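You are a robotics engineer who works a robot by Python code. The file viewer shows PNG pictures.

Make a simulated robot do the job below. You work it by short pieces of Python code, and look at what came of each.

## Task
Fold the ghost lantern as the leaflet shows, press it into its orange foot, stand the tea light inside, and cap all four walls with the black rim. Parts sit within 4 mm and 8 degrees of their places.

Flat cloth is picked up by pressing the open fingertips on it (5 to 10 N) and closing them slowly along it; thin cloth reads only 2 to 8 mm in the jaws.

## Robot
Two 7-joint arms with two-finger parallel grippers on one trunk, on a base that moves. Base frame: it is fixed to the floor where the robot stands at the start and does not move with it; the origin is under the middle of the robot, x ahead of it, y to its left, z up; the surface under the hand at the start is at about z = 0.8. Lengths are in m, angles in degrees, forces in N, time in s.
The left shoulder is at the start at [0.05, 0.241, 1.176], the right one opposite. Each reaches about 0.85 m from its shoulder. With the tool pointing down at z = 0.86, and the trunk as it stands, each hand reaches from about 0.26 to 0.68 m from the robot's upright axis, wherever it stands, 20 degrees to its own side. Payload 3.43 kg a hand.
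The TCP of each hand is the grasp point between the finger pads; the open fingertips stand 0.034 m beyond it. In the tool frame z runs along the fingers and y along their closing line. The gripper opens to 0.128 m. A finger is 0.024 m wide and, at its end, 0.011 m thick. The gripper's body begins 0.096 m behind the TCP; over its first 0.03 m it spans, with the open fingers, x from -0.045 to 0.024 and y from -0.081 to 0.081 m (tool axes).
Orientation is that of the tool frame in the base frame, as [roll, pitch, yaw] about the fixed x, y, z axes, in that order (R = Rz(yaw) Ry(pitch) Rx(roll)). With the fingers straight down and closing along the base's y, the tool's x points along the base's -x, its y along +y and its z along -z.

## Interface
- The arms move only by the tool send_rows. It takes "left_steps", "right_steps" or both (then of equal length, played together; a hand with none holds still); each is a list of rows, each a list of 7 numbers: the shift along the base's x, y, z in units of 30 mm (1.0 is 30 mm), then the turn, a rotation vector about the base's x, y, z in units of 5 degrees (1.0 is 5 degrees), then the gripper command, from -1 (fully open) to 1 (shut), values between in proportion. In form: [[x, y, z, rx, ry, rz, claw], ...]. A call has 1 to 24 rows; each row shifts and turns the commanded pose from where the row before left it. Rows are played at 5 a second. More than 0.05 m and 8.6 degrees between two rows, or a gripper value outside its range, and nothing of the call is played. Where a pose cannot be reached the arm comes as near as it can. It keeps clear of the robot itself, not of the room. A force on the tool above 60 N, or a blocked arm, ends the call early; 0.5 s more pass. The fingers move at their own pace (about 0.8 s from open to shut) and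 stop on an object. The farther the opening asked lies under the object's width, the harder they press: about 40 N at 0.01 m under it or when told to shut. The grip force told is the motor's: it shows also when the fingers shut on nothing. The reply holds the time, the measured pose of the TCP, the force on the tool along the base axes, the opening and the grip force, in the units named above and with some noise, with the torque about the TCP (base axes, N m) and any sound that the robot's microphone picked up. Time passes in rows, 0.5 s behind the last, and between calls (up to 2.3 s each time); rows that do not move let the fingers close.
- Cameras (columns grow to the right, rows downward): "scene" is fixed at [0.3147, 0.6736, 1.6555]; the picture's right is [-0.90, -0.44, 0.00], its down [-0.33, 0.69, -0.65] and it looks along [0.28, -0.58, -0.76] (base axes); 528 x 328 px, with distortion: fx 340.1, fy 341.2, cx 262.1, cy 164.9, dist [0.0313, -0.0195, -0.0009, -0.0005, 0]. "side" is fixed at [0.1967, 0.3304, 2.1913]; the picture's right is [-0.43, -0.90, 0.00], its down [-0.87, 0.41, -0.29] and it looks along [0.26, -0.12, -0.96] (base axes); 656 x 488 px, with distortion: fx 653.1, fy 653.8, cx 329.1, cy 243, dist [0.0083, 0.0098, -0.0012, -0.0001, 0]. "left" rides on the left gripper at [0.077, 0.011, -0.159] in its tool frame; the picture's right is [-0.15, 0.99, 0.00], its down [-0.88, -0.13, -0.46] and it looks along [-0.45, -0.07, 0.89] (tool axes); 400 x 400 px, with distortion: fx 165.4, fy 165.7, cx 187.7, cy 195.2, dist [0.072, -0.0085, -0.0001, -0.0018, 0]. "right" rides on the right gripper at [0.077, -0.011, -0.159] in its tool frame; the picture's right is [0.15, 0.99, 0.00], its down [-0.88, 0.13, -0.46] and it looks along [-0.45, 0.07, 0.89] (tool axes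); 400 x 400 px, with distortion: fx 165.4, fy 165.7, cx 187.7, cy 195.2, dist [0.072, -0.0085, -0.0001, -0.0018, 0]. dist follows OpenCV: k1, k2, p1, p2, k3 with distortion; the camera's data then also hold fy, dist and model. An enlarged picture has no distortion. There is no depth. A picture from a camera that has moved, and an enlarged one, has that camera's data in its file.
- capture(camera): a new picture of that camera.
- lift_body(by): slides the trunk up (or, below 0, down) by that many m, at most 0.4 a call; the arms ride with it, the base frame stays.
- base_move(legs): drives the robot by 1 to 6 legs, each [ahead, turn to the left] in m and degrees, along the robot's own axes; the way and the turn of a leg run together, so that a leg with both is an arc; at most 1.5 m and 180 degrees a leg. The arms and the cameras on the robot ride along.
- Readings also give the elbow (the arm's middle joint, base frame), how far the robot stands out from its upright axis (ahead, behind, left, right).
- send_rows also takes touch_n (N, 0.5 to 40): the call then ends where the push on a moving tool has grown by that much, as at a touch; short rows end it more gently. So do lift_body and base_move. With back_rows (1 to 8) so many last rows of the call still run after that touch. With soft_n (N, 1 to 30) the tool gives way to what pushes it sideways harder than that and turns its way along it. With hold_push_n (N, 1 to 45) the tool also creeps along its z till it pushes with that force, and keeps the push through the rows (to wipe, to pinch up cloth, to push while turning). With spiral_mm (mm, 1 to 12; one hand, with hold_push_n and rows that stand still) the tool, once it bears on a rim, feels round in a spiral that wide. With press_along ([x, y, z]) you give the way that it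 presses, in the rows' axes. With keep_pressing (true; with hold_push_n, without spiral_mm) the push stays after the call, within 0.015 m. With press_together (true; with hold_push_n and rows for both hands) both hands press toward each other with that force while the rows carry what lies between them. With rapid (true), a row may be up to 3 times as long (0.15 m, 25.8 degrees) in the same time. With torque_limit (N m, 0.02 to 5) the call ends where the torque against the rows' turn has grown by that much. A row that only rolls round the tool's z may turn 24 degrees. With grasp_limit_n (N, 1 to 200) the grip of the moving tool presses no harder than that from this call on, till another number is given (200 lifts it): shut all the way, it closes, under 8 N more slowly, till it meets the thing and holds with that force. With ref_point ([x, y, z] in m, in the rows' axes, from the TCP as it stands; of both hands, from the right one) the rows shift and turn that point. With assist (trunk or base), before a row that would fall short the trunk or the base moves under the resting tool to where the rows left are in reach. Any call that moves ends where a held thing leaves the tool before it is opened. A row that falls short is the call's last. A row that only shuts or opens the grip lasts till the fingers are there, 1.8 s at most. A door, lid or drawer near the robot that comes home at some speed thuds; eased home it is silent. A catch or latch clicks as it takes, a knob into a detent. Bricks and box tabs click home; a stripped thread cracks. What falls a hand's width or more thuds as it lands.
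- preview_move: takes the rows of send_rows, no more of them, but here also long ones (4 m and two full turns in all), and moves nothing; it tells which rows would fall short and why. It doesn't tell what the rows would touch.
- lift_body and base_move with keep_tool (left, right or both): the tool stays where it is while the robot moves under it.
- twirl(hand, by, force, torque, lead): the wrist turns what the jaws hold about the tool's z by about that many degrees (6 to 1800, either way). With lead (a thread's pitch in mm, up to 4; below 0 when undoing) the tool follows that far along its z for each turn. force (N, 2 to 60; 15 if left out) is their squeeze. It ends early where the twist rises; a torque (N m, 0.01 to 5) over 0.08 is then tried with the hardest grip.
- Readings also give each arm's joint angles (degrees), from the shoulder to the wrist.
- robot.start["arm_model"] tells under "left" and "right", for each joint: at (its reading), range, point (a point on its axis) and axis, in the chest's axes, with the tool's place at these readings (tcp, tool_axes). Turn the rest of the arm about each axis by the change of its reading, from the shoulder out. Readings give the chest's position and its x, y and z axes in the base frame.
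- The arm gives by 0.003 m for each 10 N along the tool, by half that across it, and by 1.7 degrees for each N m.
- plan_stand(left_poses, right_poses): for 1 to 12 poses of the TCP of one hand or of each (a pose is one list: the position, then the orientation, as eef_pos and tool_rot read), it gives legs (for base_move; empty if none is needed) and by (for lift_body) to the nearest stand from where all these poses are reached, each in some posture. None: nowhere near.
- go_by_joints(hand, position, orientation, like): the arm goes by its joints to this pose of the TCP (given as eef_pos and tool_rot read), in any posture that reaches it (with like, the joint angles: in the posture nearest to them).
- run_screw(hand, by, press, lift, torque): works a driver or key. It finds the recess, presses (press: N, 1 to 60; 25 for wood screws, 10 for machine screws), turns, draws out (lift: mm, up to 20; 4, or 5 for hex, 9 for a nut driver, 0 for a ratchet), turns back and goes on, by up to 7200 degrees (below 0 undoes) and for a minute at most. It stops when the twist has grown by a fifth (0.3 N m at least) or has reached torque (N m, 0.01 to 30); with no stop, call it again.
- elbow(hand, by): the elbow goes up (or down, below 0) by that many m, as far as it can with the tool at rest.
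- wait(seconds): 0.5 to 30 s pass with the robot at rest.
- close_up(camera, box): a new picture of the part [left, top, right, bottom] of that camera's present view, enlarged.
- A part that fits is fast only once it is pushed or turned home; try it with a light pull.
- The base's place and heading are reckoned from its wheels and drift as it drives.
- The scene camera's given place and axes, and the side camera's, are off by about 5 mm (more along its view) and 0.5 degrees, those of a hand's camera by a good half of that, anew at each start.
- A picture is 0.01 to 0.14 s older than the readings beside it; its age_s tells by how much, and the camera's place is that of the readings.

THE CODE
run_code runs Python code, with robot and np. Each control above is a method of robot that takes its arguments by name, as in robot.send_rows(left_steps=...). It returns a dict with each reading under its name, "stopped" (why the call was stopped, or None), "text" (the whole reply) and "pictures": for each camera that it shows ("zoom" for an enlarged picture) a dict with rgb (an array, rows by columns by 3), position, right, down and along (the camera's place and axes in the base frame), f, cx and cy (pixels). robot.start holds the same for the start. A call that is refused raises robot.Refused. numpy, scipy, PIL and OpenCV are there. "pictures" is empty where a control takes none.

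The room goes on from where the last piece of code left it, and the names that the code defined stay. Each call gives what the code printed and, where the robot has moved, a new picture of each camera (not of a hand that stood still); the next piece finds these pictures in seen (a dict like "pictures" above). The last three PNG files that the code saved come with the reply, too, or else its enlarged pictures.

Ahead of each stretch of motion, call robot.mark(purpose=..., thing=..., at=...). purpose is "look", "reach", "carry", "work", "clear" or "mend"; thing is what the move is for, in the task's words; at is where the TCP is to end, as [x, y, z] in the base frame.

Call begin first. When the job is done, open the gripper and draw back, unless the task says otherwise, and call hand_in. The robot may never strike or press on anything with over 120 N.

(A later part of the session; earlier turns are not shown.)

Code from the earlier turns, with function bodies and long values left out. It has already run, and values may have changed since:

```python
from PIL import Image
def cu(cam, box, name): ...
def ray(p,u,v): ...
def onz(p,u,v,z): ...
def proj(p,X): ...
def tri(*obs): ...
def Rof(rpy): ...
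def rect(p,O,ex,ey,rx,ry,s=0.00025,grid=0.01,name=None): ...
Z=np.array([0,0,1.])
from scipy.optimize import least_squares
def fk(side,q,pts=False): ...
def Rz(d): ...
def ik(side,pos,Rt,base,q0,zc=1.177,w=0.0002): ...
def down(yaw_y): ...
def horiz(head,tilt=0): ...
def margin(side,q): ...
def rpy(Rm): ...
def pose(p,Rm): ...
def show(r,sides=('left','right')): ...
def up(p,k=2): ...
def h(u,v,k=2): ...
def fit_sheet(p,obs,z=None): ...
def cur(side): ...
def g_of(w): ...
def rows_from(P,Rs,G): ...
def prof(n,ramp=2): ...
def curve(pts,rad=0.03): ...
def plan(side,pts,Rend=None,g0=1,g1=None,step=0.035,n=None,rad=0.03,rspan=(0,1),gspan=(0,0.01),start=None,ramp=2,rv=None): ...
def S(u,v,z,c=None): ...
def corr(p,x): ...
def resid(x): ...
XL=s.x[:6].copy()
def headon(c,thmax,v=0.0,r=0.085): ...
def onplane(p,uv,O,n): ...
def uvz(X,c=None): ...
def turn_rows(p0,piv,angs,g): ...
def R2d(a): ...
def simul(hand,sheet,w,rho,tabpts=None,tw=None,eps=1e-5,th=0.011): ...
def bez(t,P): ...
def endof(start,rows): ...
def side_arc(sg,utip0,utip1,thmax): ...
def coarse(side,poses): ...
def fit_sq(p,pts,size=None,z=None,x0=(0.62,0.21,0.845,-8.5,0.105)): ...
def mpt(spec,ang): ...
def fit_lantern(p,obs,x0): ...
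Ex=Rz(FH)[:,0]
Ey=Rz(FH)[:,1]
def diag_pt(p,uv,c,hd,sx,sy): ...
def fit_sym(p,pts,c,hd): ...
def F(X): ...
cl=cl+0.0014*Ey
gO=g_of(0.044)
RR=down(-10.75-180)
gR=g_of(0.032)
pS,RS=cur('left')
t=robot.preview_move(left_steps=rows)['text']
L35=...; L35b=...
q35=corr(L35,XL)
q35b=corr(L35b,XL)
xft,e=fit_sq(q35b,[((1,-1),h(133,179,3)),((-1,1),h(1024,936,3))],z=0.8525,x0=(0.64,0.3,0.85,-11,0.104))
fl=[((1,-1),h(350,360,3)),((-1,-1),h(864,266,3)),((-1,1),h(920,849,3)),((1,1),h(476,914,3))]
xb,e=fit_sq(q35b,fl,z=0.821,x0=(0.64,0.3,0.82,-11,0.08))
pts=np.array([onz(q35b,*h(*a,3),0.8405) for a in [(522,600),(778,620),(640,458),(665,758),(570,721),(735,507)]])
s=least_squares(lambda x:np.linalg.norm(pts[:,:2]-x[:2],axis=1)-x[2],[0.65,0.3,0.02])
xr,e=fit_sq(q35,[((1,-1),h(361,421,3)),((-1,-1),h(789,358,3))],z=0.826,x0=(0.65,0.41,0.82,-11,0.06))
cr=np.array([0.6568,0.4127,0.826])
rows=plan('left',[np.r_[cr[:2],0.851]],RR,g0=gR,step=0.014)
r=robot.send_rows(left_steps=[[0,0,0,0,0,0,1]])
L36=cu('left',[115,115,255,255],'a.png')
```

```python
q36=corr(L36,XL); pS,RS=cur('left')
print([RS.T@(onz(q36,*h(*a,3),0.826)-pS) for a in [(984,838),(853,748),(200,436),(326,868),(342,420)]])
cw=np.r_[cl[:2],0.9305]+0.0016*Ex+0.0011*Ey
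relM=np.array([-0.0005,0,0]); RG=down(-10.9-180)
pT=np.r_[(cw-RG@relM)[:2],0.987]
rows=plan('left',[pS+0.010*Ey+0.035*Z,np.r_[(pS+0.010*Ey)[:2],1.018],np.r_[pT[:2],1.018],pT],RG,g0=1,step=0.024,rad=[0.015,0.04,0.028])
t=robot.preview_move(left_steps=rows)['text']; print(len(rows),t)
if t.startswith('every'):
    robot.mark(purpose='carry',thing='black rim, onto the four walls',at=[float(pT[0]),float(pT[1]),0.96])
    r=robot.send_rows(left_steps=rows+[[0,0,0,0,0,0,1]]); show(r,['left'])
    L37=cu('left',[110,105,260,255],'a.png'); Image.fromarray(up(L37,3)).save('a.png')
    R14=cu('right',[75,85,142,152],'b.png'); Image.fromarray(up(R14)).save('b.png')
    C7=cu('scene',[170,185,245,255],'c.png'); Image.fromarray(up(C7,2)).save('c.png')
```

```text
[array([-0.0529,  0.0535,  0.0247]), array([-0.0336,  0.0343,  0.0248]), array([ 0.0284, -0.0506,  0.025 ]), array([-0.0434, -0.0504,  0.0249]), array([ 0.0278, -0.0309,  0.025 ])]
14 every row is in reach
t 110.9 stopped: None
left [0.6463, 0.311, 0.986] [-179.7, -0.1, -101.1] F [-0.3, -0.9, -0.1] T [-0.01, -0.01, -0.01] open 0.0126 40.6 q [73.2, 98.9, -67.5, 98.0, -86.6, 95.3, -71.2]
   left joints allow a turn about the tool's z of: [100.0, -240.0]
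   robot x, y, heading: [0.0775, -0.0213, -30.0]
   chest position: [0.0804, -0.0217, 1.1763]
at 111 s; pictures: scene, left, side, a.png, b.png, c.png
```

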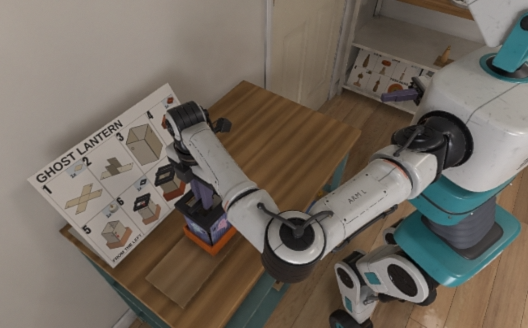

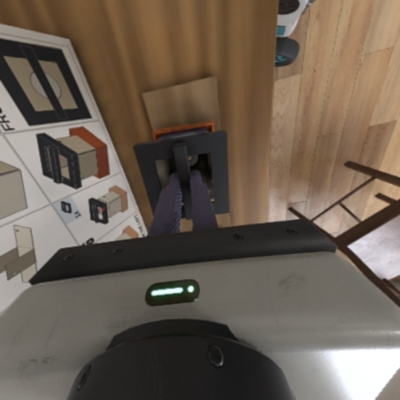

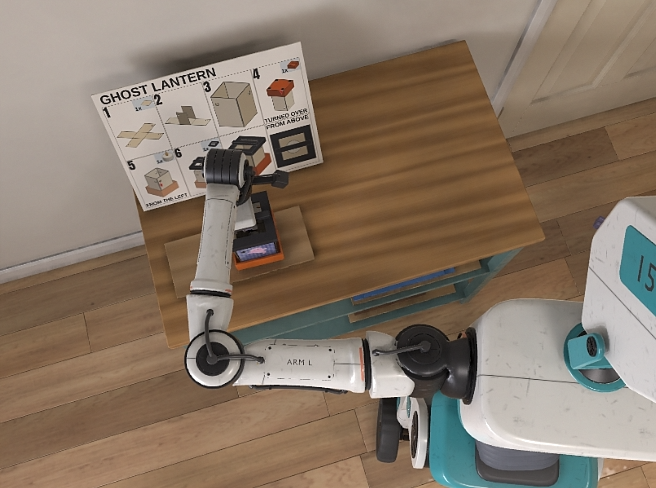

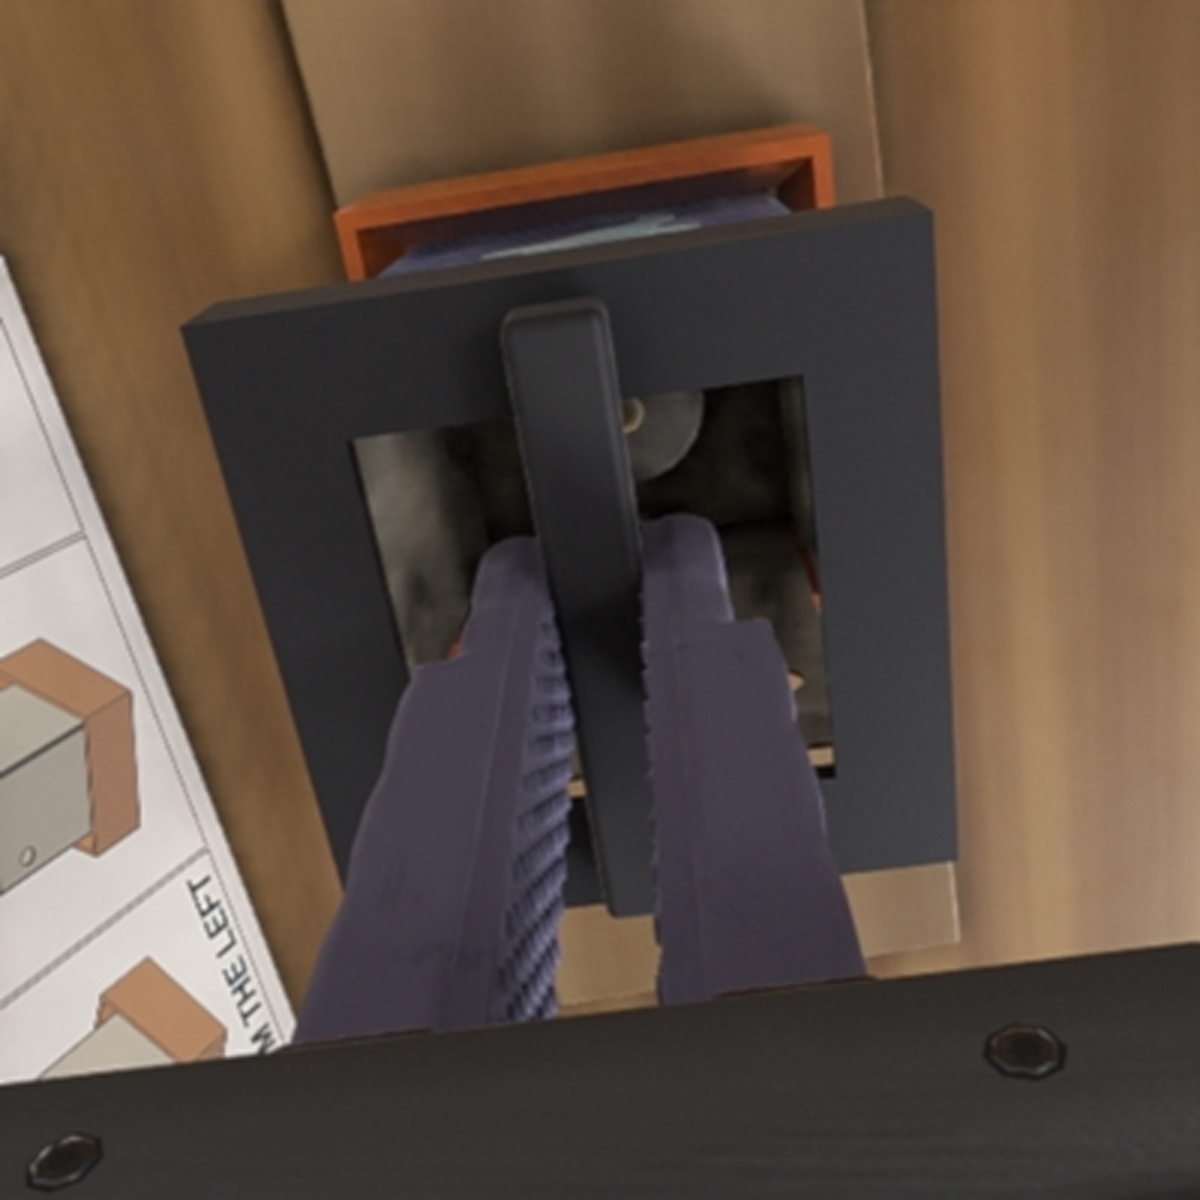

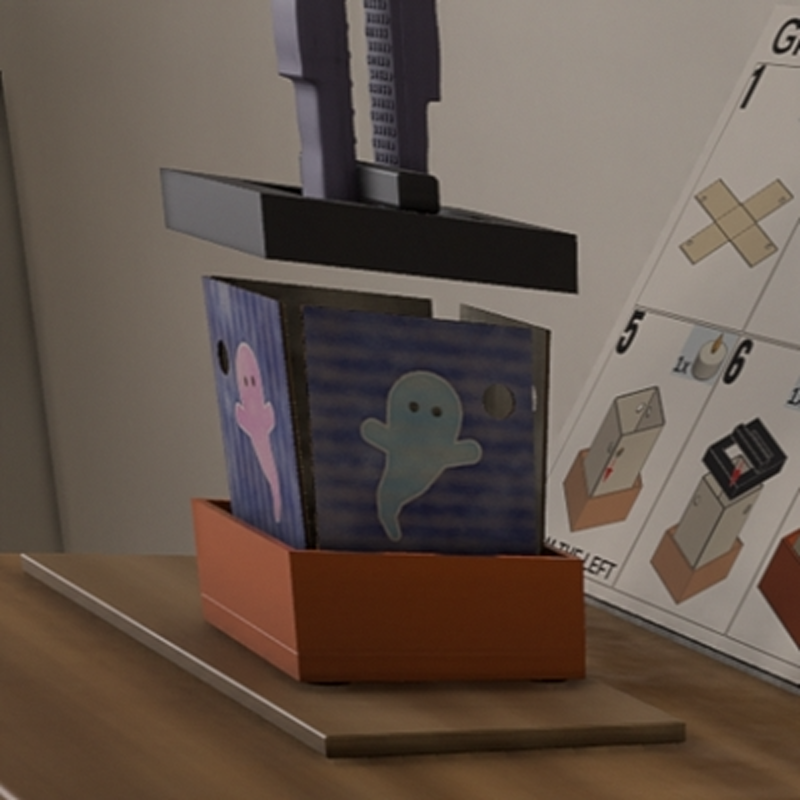

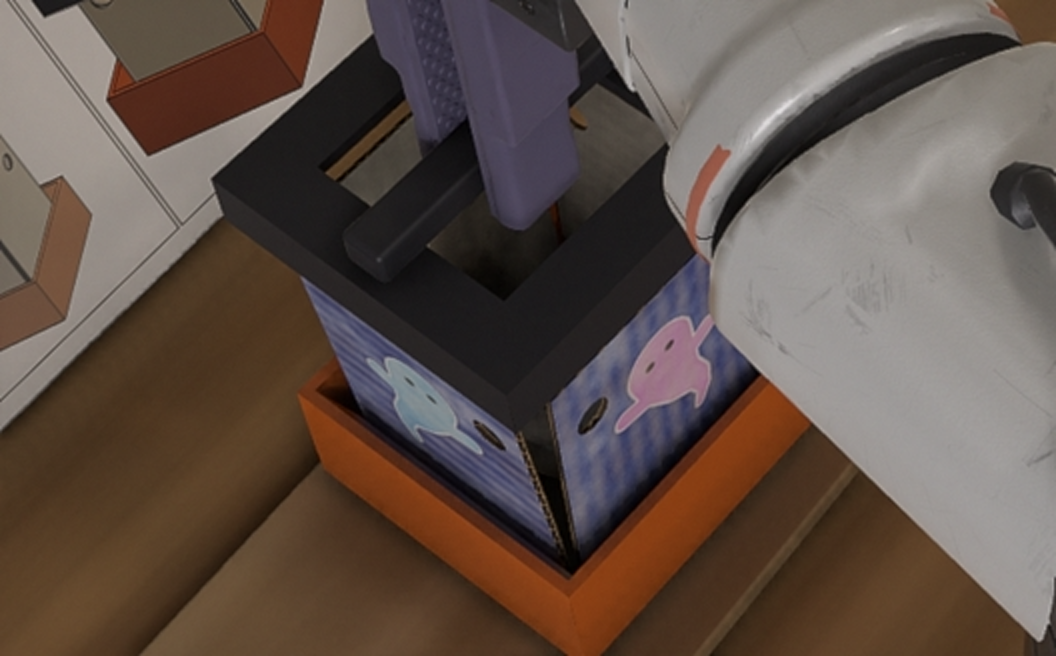

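```python
q37=corr(L37,XL); pS,RS=cur('left')
print('tcp',F(pS))
zt=pS[2]-0.025
x,e=fit_sq(q37,[((1,-1),h(180,328,3)),((-1,-1),h(933,210,3)),((-1,1),h(958,860,3))],z=zt,x0=(0.64,0.3,0.96,-11,0.104)); print('rim top',F([*x[:2],zt]),x[3:],e)
print('rim bottom',[F(onz(q37,*h(*a,3),zt-0.0195)) for a in[(213,305),(907,196)]])
print('foot',[F(onz(q37,*h(*a,3),0.8525)) for a in[(333,213),(831,131)]])
print('B outer',[F(onz(q37,*h(*a,3),0.9305)) for a in[(580,796),(830,765)]])
# right camera: register on the lantern, then locate the rim
def W(x,y,z): return np.r_[cl[:2],0]+x*Ex+y*Ey+z*Z
known=[(W(-.0446,.038,.9305),(202,276)),(W(-.0446,-.039,.9305),(276,300)),(W(-.0387,-.0453,.9305),(303,306)),(W(.0383,-.0453,.9305),(533,326)),(W(.0478,-.039,.9305),(551,330)),(W(-.052,.052,.8525),(191,499)),(W(-.052,-.0527,.8525),(289,551)),(W(.0527,-.0527,.8525),(584,559))]
s=least_squares(lambda x:np.r_[(proj(corr(R14,x),np.array([a for a,b in known]))-np.array([h(*b) for a,b in known])).ravel(),x[:3]/0.02,x[3:]/0.02],np.zeros(6)); XR=s.x; print(s.fun.round(1))
q14r=corr(R14,XR)
for pts in [[((-1,1),h(166,229)),((-1,-1),h(266,258)),((1,-1),h(578,293))],[((-1,1),h(160,168)),((-1,-1),h(261,193)),((1,-1),h(577,235))]]:
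    f=lambda x:(proj(q14r,np.array([W(x[0]+a[0]*0.052,0.002+a[1]*0.052,x[1]) for a,b in pts]))-np.array([b for a,b in pts])).ravel()
    s=least_squares(f,[0,0.94]); print(s.x,s.fun.round(1))
```

```text
tcp [0.0025 0.0021 0.986 ]
rim top [0.0021 0.0019 0.961 ] [-10.8801   0.1045] 0.25221360285149785
rim bottom [array([ 0.0552, -0.05  ,  0.9415]), array([-0.0504, -0.0503,  0.9415])]
foot [array([ 0.0531, -0.0531,  0.8525]), array([-0.0518, -0.0537,  0.8525])]
B outer [array([0.0148, 0.0499, 0.9305]), array([-0.033 ,  0.05  ,  0.9305])]
[ 0.3 -0.5  0.8 -0.   0.  -0.9 -0.9  0.8 -0.7 -1.   0.1  0.1  0.1  0.7
  0.2  0.9  0.2  0.1 -0.4  0.2 -0.3  0.2]
[0.0015 0.9434] [ 0.  -0.5  0.2  0.  -0.3  0.4]
[0.0016 0.9623] [ 0.1  0.1  0.2 -0.1 -0.4  0. ]
at 111 s; pictures: none, as the robot has not moved
```

```python
print('B outer',[F(onz(q37,*h(*a,3),0.9305)) for a in[(578,781),(830,746)]])
known=[(W(.0527,.052,.8525),(298,391)),(W(-.052,.052,.8525),(569,597)),(W(.0522,.052,.809),(323,469))]
s=least_squares(lambda x:np.r_[(proj(corr(C7,x),np.array([a for a,b in known]))-np.array([h(*b) for a,b in known])).ravel(),x[:3]/0.01,x[3:]/0.01],np.zeros(6)); print(s.fun.round(1))
qc=corr(C7,s.x)
print([F(onz(qc,*h(*a),0.9618)) for a in[(212,179),(507,396),(317,168),(504,302)]])
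S7=cu('side',[200,180,310,280],'c.png'); Image.fromarray(up(S7,2)).save('c.png')
```

```text
B outer [array([0.0146, 0.0466, 0.9305]), array([-0.0333,  0.046 ,  0.9305])]
[-0.6  0.5  0.2 -0.   0.4 -0.5  0.1  0.2 -0.2  0.1  0.1 -0.5]
[array([0.0546, 0.0544, 0.9618]), array([-0.05  ,  0.0549,  0.9618]), array([0.0354, 0.0355, 0.9618]), array([-0.0309,  0.0358,  0.9618])]
at 111 s; pictures: c.png
```

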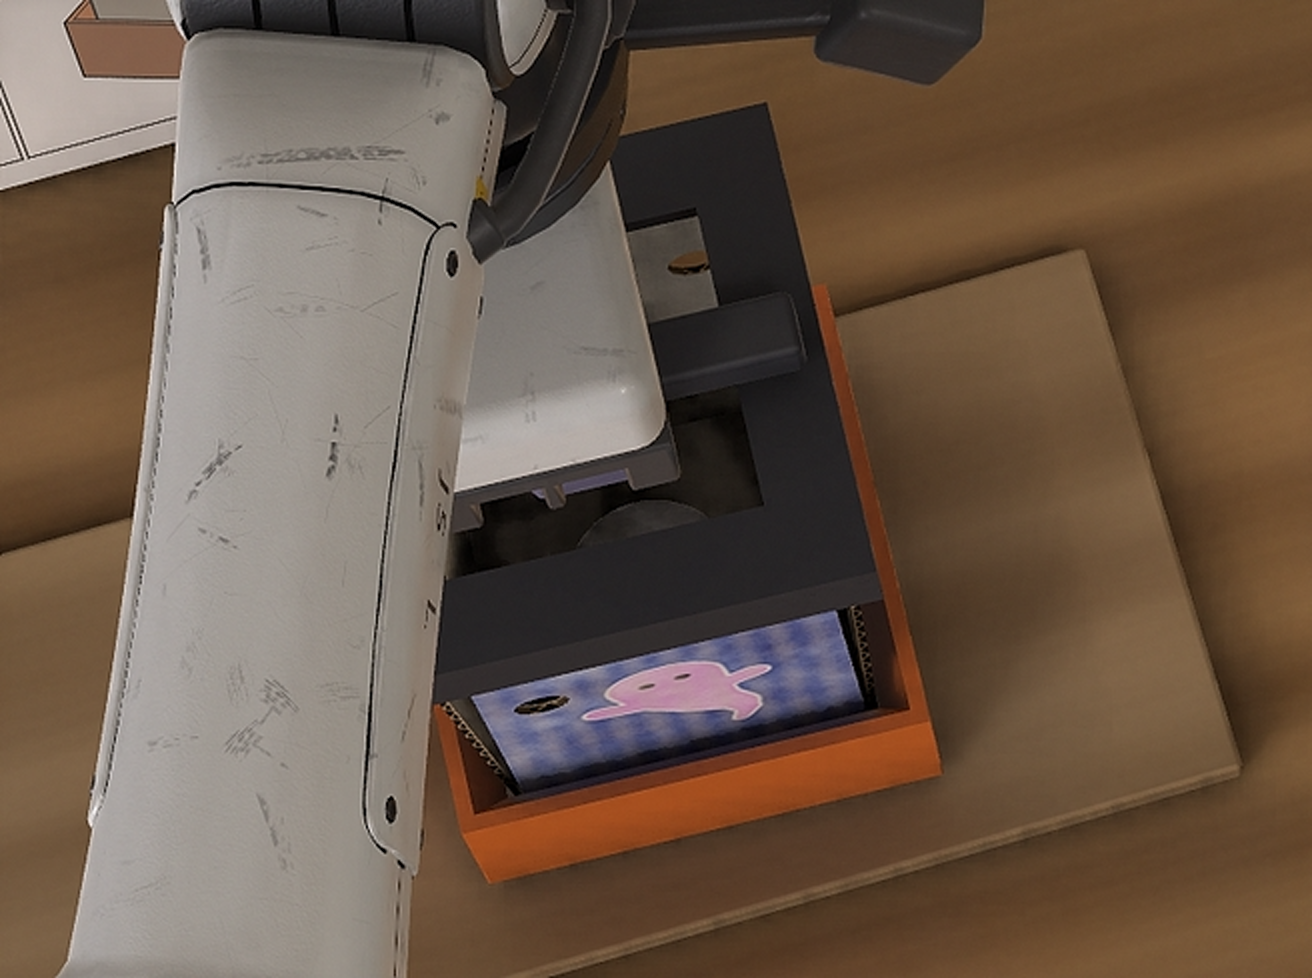

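```python
d=-0.0003*Ex-0.0014*Ey
rows=[[float(d[0]/0.03),float(d[1]/0.03),-0.003/0.03,0,0,0,1]]+[[0,0,-0.003/0.03,0,0,0,1]]+[[0,0,-0.002/0.03,0,0,0,1]]*7
r=robot.send_rows(left_steps=rows,touch_n=6); show(r,['left']); print(F(cur('left')[0]))
L38=cu('left',[110,105,260,255],'a.png'); Image.fromarray(up(L38,2)).save('a.png')
R15=cu('right',[75,85,142,152],'b.png'); Image.fromarray(up(R15)).save('b.png')
C8=cu('scene',[170,185,245,255],'c.png'); Image.fromarray(up(C8,2)).save('c.png')
```

```text
t 113.2 stopped: None
left [0.6426, 0.309, 0.9676] [-179.7, -0.1, -101.0] F [0.9, 0.5, 1.6] T [0.02, 0.01, 0.02] open 0.0126 40.0 q [71.5, 99.4, -69.5, 99.1, -86.7, 91.5, -70.7]
   left joints allow a turn about the tool's z of: [100.0, -240.0]
   robot x, y, heading: [0.0775, -0.0214, -30.0]
   chest position: [0.0802, -0.0218, 1.1763]
[-0.0008 -0.0005  0.9676]
at 113 s; pictures: scene, right, left, side, a.png, b.png, c.png
```

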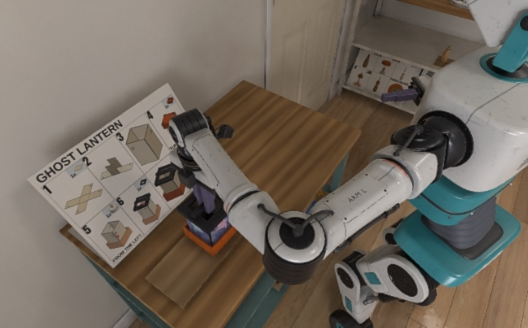

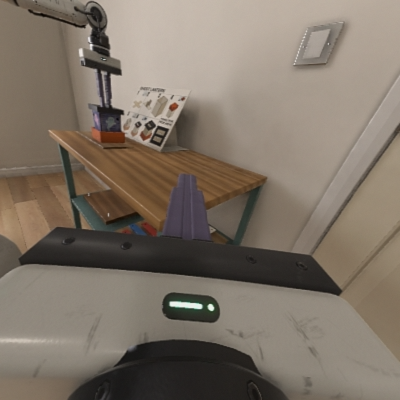

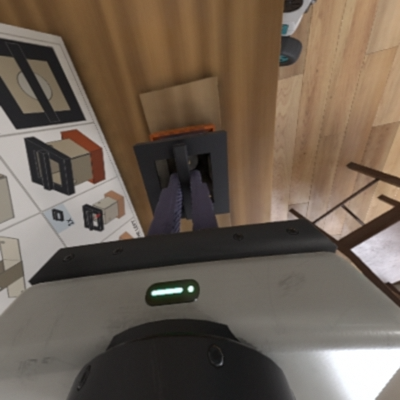

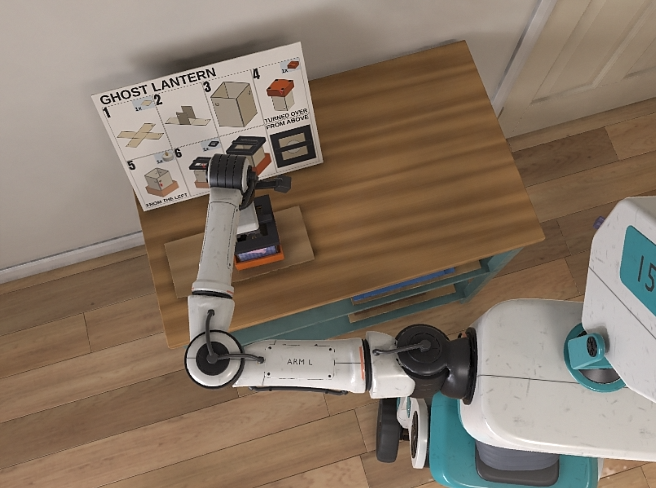

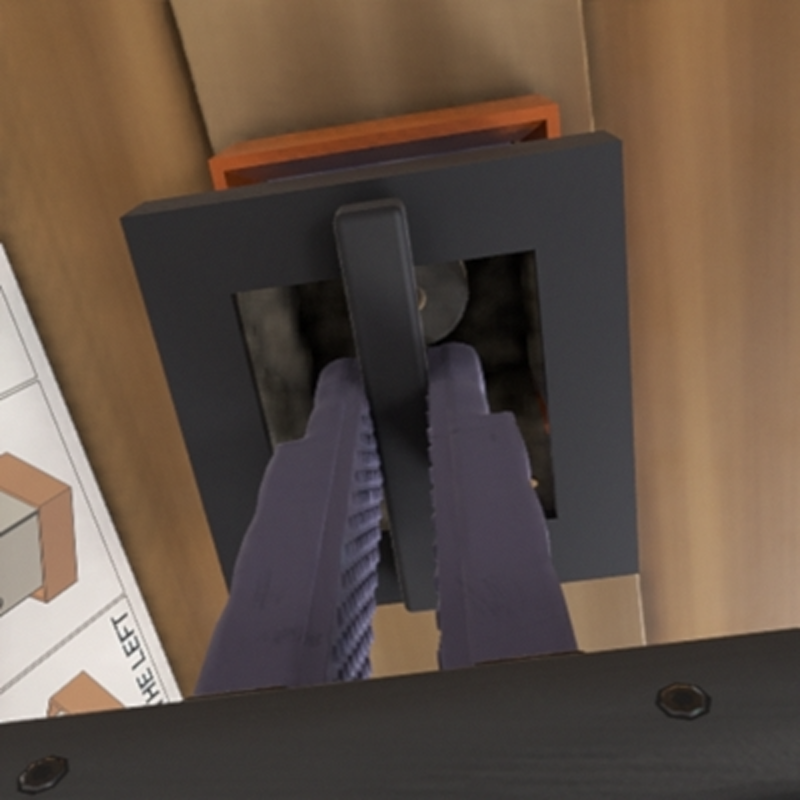

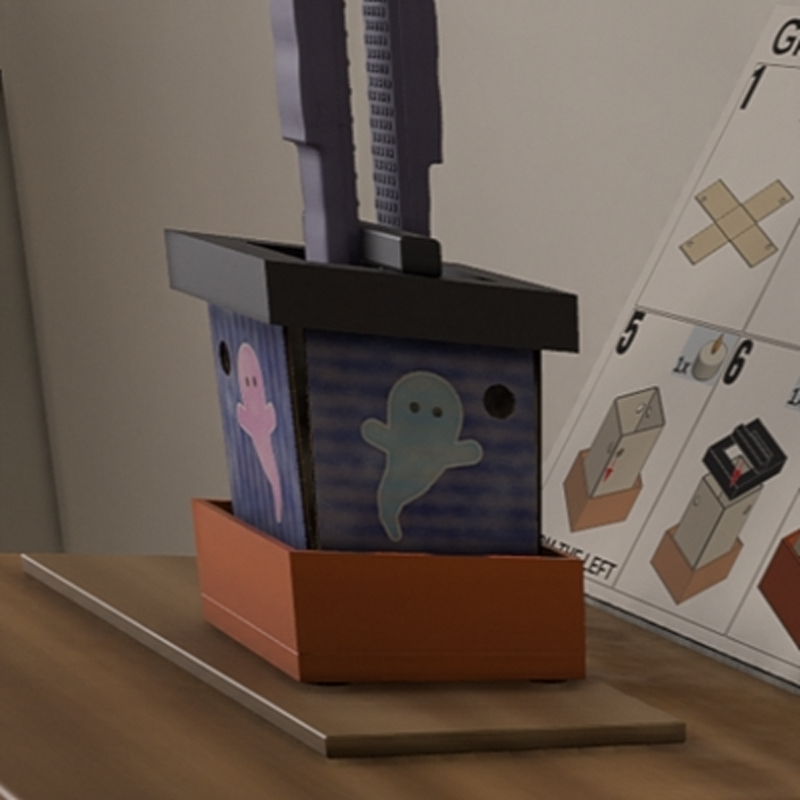

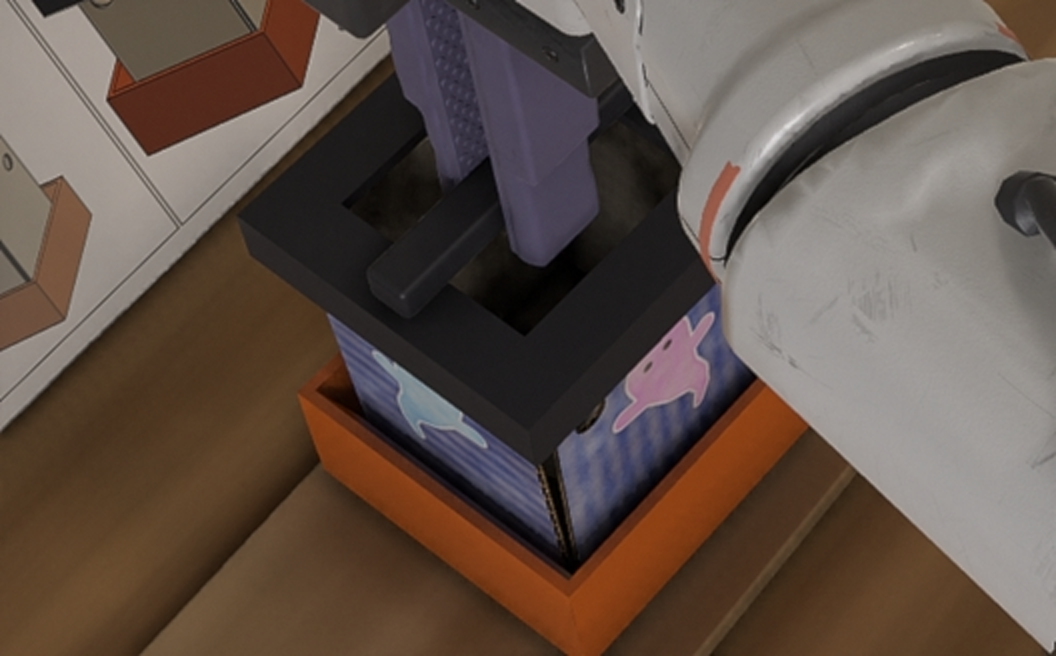

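```python
robot.mark(purpose='work',thing='black rim, pressed home',at=[float(cl[0]),float(cl[1]),0.959])
r=robot.send_rows(left_steps=[[0,0,-0.002/0.03,0,0,0,1]]*8,touch_n=12); show(r,['left']); print(F(cur('left')[0]))
r=robot.send_rows(left_steps=[[0,0,0,0,0,0,1]]*5,hold_push_n=26); show(r,['left']); print(F(cur('left')[0]))
L39=cu('left',[110,105,260,255],'a.png'); Image.fromarray(up(L39,2)).save('a.png')
R16=cu('right',[75,85,142,152],'b.png'); Image.fromarray(up(R16)).save('b.png')
C9=cu('scene',[170,185,245,255],'c.png'); Image.fromarray(up(C9,2)).save('c.png')
```

```text
t 115.4 stopped: stopped in row 8 (left hand): the force on the tool changed by as much as was asked; the commanded pose now lies on the row's line, as far along as the tool got
left [0.6444, 0.3093, 0.9602] [-179.6, 0.0, -101.1] F [1.3, 0.5, 3.4] T [0.02, -0.01, -0.03] open 0.0126 40.1 q [74.4, 99.3, -73.4, 99.1, -87.4, 90.5, -70.8]
   left joints allow a turn about the tool's z of: [100.0, -240.0]
   robot x, y, heading: [0.0775, -0.0214, -30.0]
   chest position: [0.0794, -0.0217, 1.1756]
   stopped in row 8 (left hand): the force on the tool changed by as much as was asked; the commanded pose now lies on the row's line, as far along as the tool got
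[0.0009 0.0001 0.9602]
t 116.5 stopped: None
left [0.6443, 0.3088, 0.9599] [-179.4, 0.0, -101.0] F [-0.6, 2.8, 24.0] T [0.05, 0.19, -0.01] open 0.0128 39.4 q [74.0, 99.3, -73.4, 99.0, -87.5, 89.9, -70.8]
   left joints allow a turn about the tool's z of: [100.0, -240.0]
   robot x, y, heading: [0.0775, -0.0213, -30.0]
   chest position: [0.077, -0.0226, 1.1763]
[ 0.0009 -0.0004  0.9599]
at 117 s; pictures: scene, right, left, side, a.png, b.png, c.png
```

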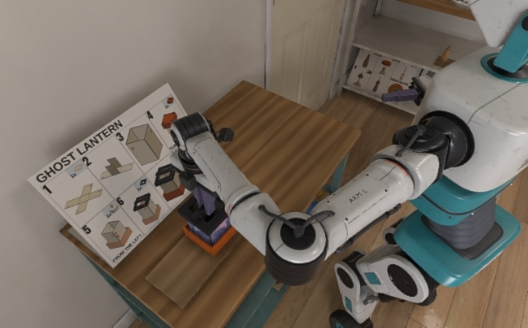

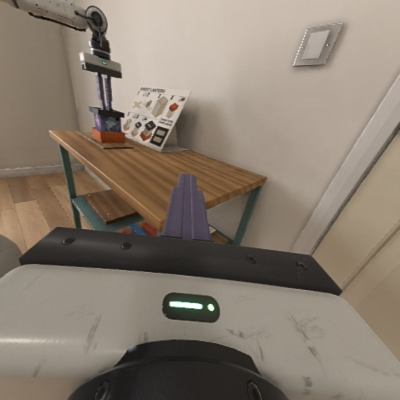

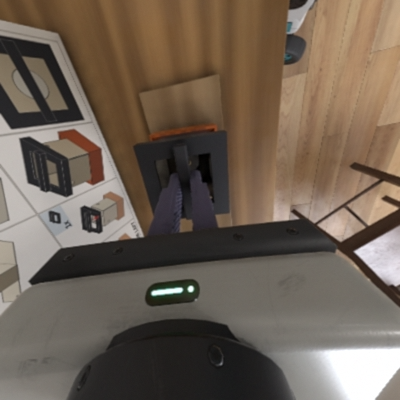

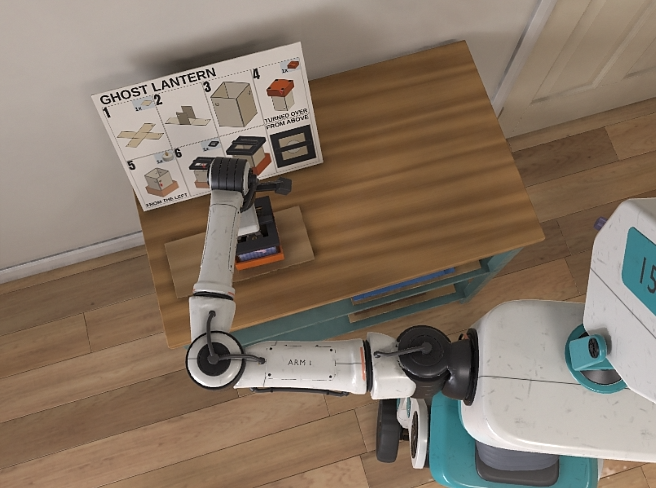

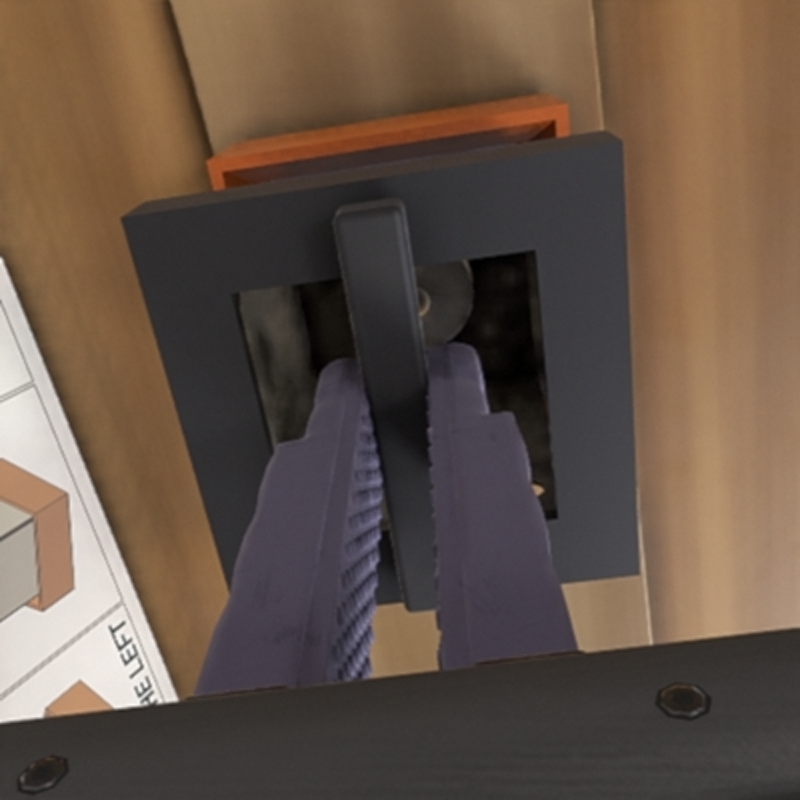

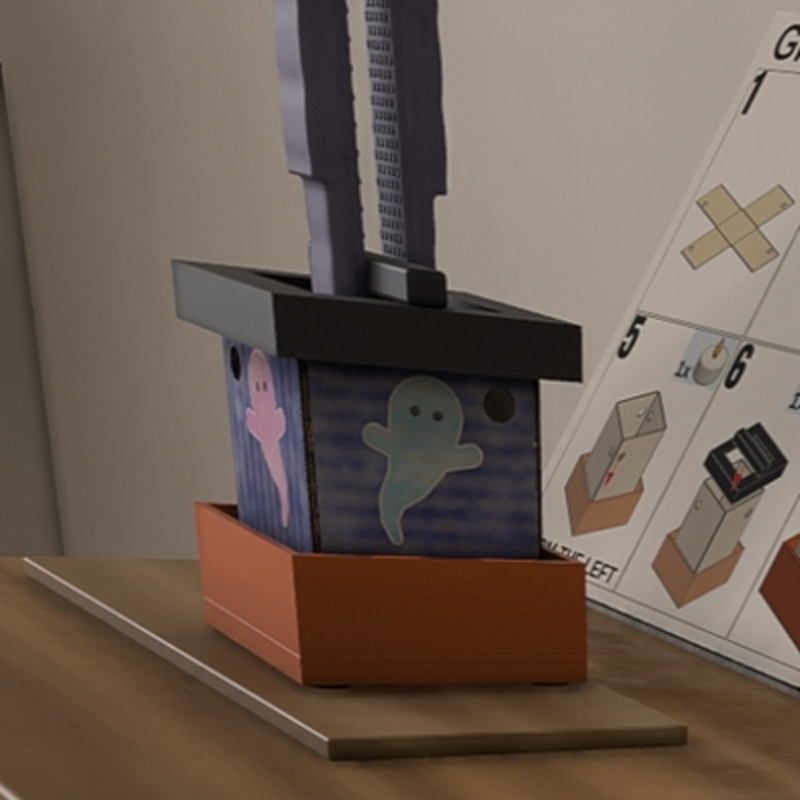

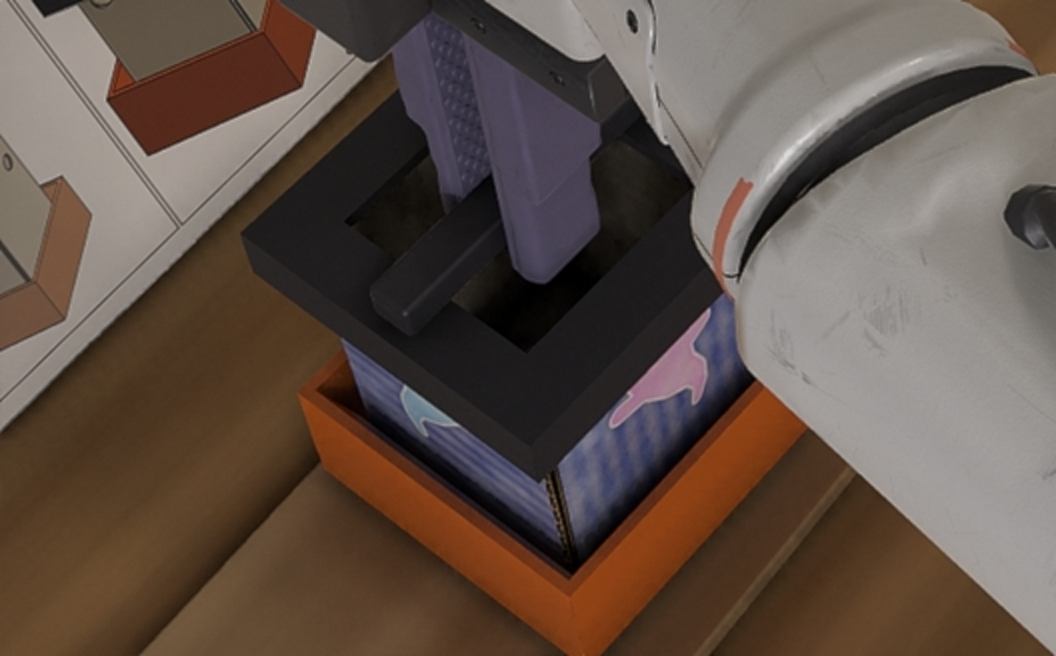

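```python
robot.mark(purpose='work',thing='black rim, light pull to try the fit',at=[float(cl[0]),float(cl[1]),0.964])
r=robot.send_rows(left_steps=[[0,0,0.004/0.03,0,0,0,1]]*2+[[0,0,0.0024/0.03,0,0,0,1]]*3+[[0,0,0,0,0,0,1]]*3); show(r,['left']); print(F(cur('left')[0]))
R17=cu('right',[75,85,142,152],'b.png'); Image.fromarray(up(R17)).save('b.png')
C10=cu('scene',[170,185,245,255],'c.png'); Image.fromarray(up(C10,2)).save('c.png')
```

```text
t 118.2 stopped: None
left [0.6441, 0.3085, 0.9618] [-179.9, -0.1, -101.1] F [0.1, 0.0, -0.6] T [-0.01, -0.02, 0.0] open 0.0126 39.4 q [74.0, 99.1, -72.6, 99.0, -87.3, 91.0, -70.7]
   left joints allow a turn about the tool's z of: [100.0, -240.0]
   robot x, y, heading: [0.0775, -0.0214, -30.0]
   chest position: [0.0788, -0.0208, 1.1767]
[ 0.0008 -0.0007  0.9618]
at 118 s; pictures: scene, right, side, b.png, c.png
```

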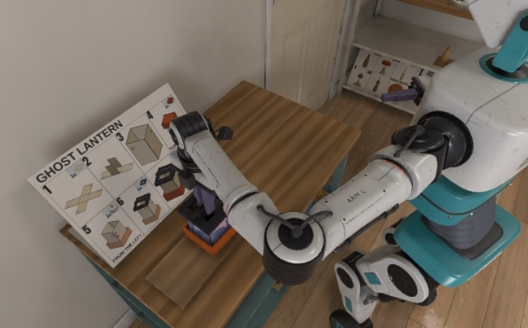

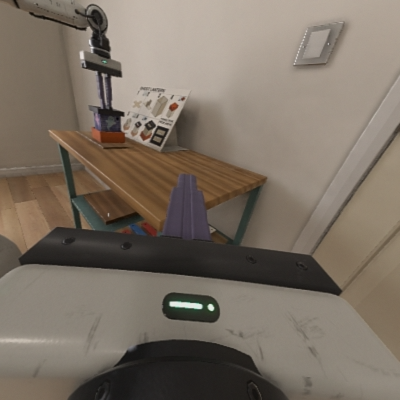

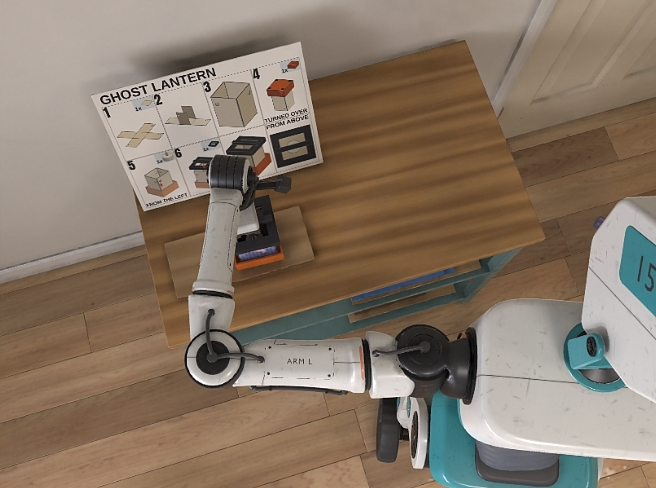

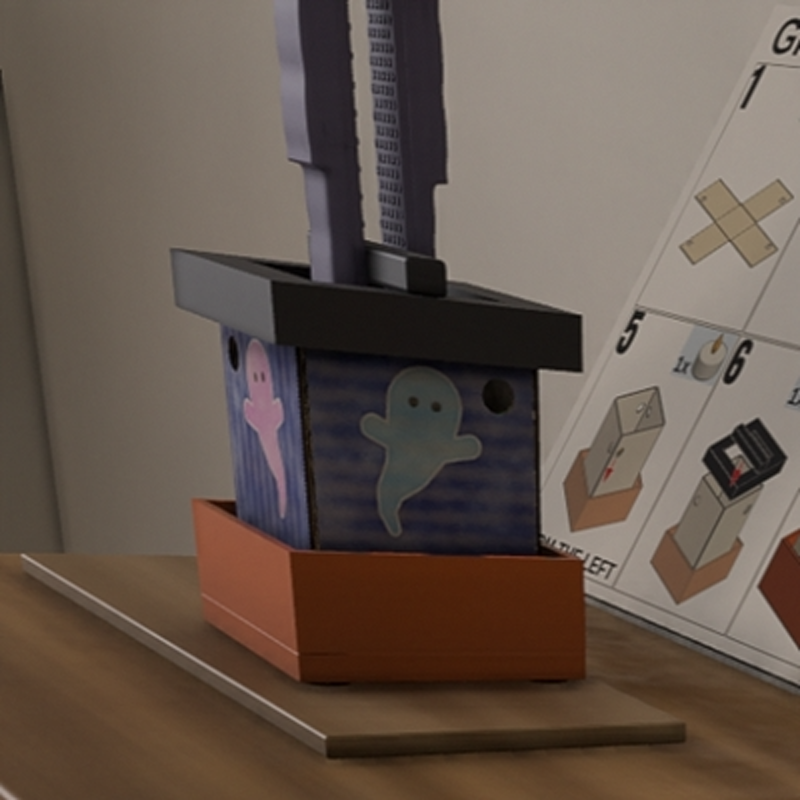

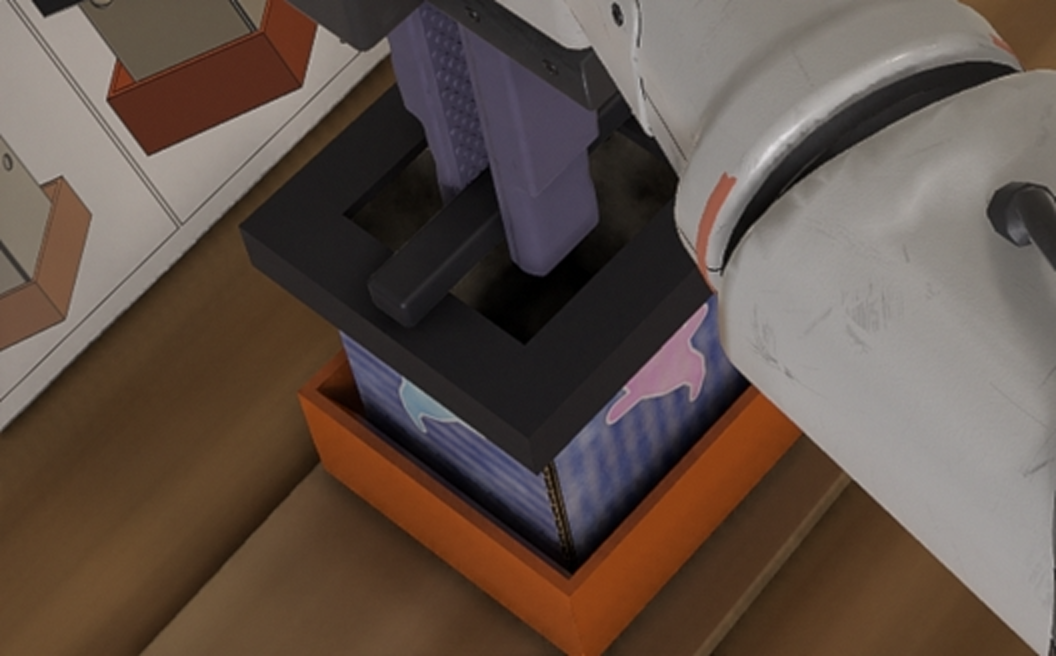

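```python
robot.mark(purpose='work',thing='black rim and lantern, pressed home',at=[float(cl[0]),float(cl[1]),0.96])
r=robot.send_rows(left_steps=[[0,0,0,0,0,0,1]]*5,hold_push_n=26); show(r,['left']); print(F(cur('left')[0]))
fz=r['left_contact_force'][2]
pS,RS=cur('left'); pE=pS+0.085*Z-0.045*Ex+0.075*Ey
robot.mark(purpose='clear',thing='finished lantern',at=[float(v) for v in pE])
gC=g_of(0.030); un=max(0,fz-6)*0.00053
r=robot.send_rows(left_steps=[[0,0,un/2/0.03,0,0,0,1]]*2+[[0,0,0,0,0,0,gC]]); show(r,['left']); print(F(cur('left')[0]))
R18=cu('right',[75,85,142,152],'b.png'); Image.fromarray(up(R18)).save('b.png')
```

```text
t 119.4 stopped: None
left [0.6452, 0.3079, 0.9591] [-179.4, 0.0, -101.0] F [-0.5, 1.9, 24.6] T [0.05, 0.2, -0.02] open 0.0127 39.8 q [73.4, 99.0, -72.8, 98.7, -87.4, 89.9, -70.8]
   left joints allow a turn about the tool's z of: [100.0, -240.0]
   robot x, y, heading: [0.0775, -0.0213, -30.0]
   chest position: [0.0768, -0.022, 1.1766]
[ 0.002  -0.0011  0.9591]
t 120.5 stopped: None
left [0.6441, 0.3074, 0.9559] [-179.8, 0.4, -101.1] F [0.1, -0.2, -0.6] T [-0.04, -0.02, 0.02] open 0.0297 0.0 q [73.1, 98.9, -72.7, 99.1, -87.6, 90.2, -70.3]
   left joints allow a turn about the tool's z of: [100.0, -240.0]
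   robot x, y, heading: [0.0775, -0.0214, -30.0]
   chest position: [0.0788, -0.0214, 1.175]
[ 0.001  -0.0018  0.9559]
at 121 s; pictures: scene, right, left, side, b.png
```

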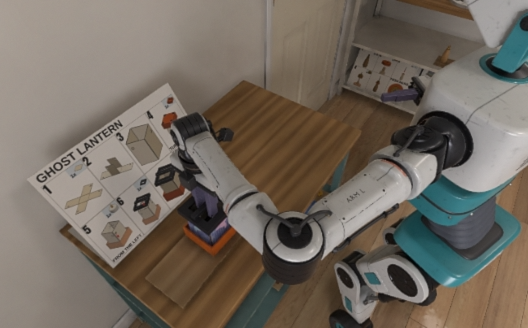

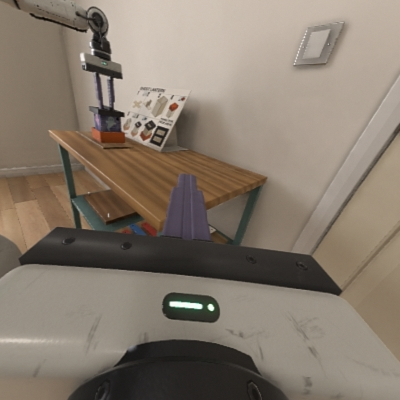

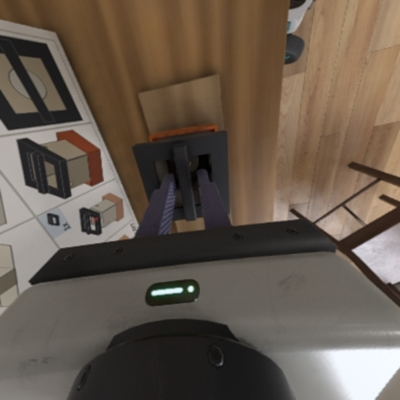

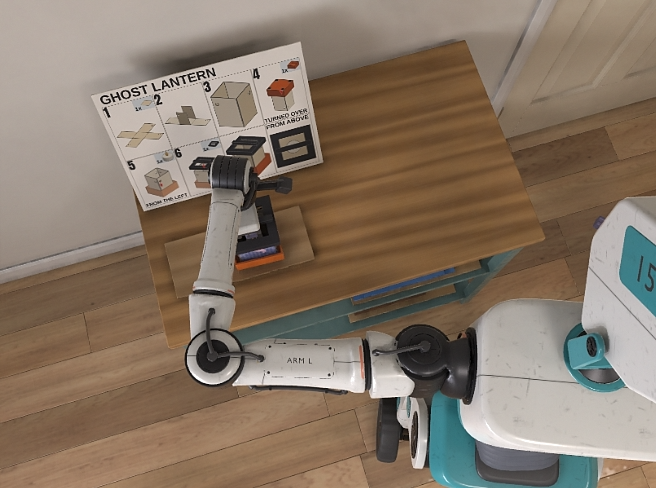

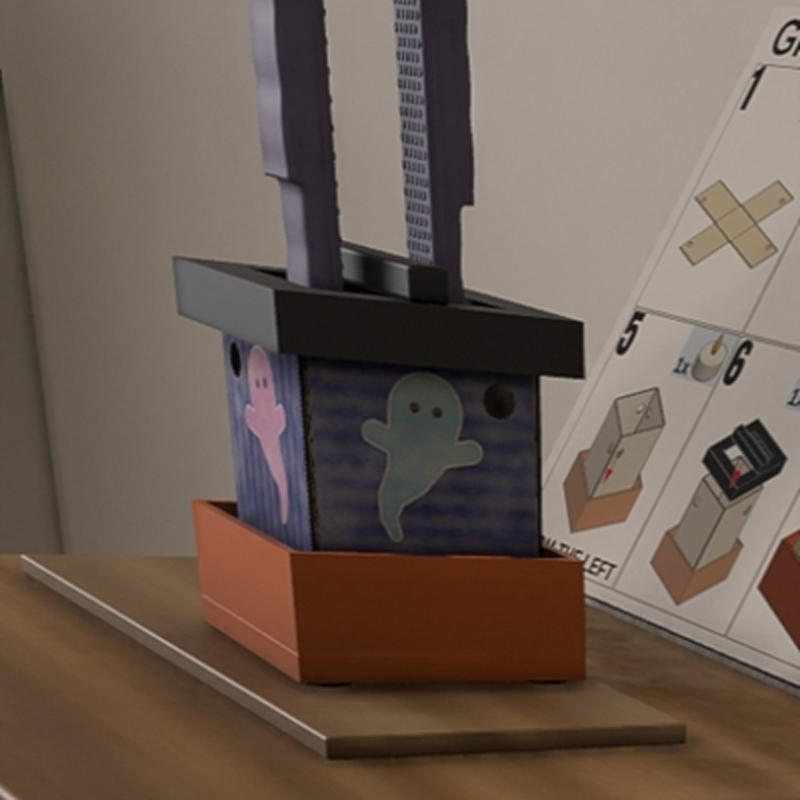

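```python
pS,RS=cur('left'); pE=pS+0.115*Z-0.045*Ex+0.075*Ey
rows=plan('left',[pS+0.075*Z,pE],RG,g0=gC,g1=-1,gspan=(0.35,0.4),step=0.028,rad=0.035)
rowsR=[[0,0,0,0,0,0,-1]]*len(rows)
t=robot.preview_move(left_steps=rows,right_steps=rowsR)['text']; print(len(rows),t)
if t.startswith('every'):
    robot.mark(purpose='clear',thing='finished lantern',at=[float(v) for v in pE])
    r=robot.send_rows(left_steps=rows,right_steps=rowsR); show(r)
    L40=cu('left',[125,60,225,160],'a.png'); Image.fromarray(up(L40,3)).save('a.png')
    R19=cu('right',[75,85,142,152],'b.png'); Image.fromarray(up(R19)).save('b.png')
    S8=cu('side',[150,170,370,320],'c.png'); Image.fromarray(up(S8,2)).save('c.png')
```

```text
8 every row is in reach
t 122.6 stopped: None
left [0.6141, 0.392, 1.0708] [179.9, -0.6, -101.1] F [-0.3, -0.1, 0.2] T [-0.02, 0.0, 0.01] open 0.1281 0.1 q [73.8, 106.4, -55.3, 90.7, -84.3, 108.9, -84.3]
right [0.3271, -0.3641, 0.9095] [151.2, -89.8, 65.2] F [1.0, 0.7, -0.5] T [0.0, -0.01, 0.03] open 0.1278 0.1 q [-4.6, 65.9, -32.0, 108.5, -7.5, 40.1, -127.3]
   left joints allow a turn about the tool's z of: [80.0, -250.0]
   right joints allow a turn about the tool's z of: [330.0, -90.0]
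   robot x, y, heading: [0.0775, -0.0214, -30.0]
   chest position: [0.079, -0.0213, 1.1752]
at 123 s; pictures: scene, right, left, side, a.png, b.png, c.png
```

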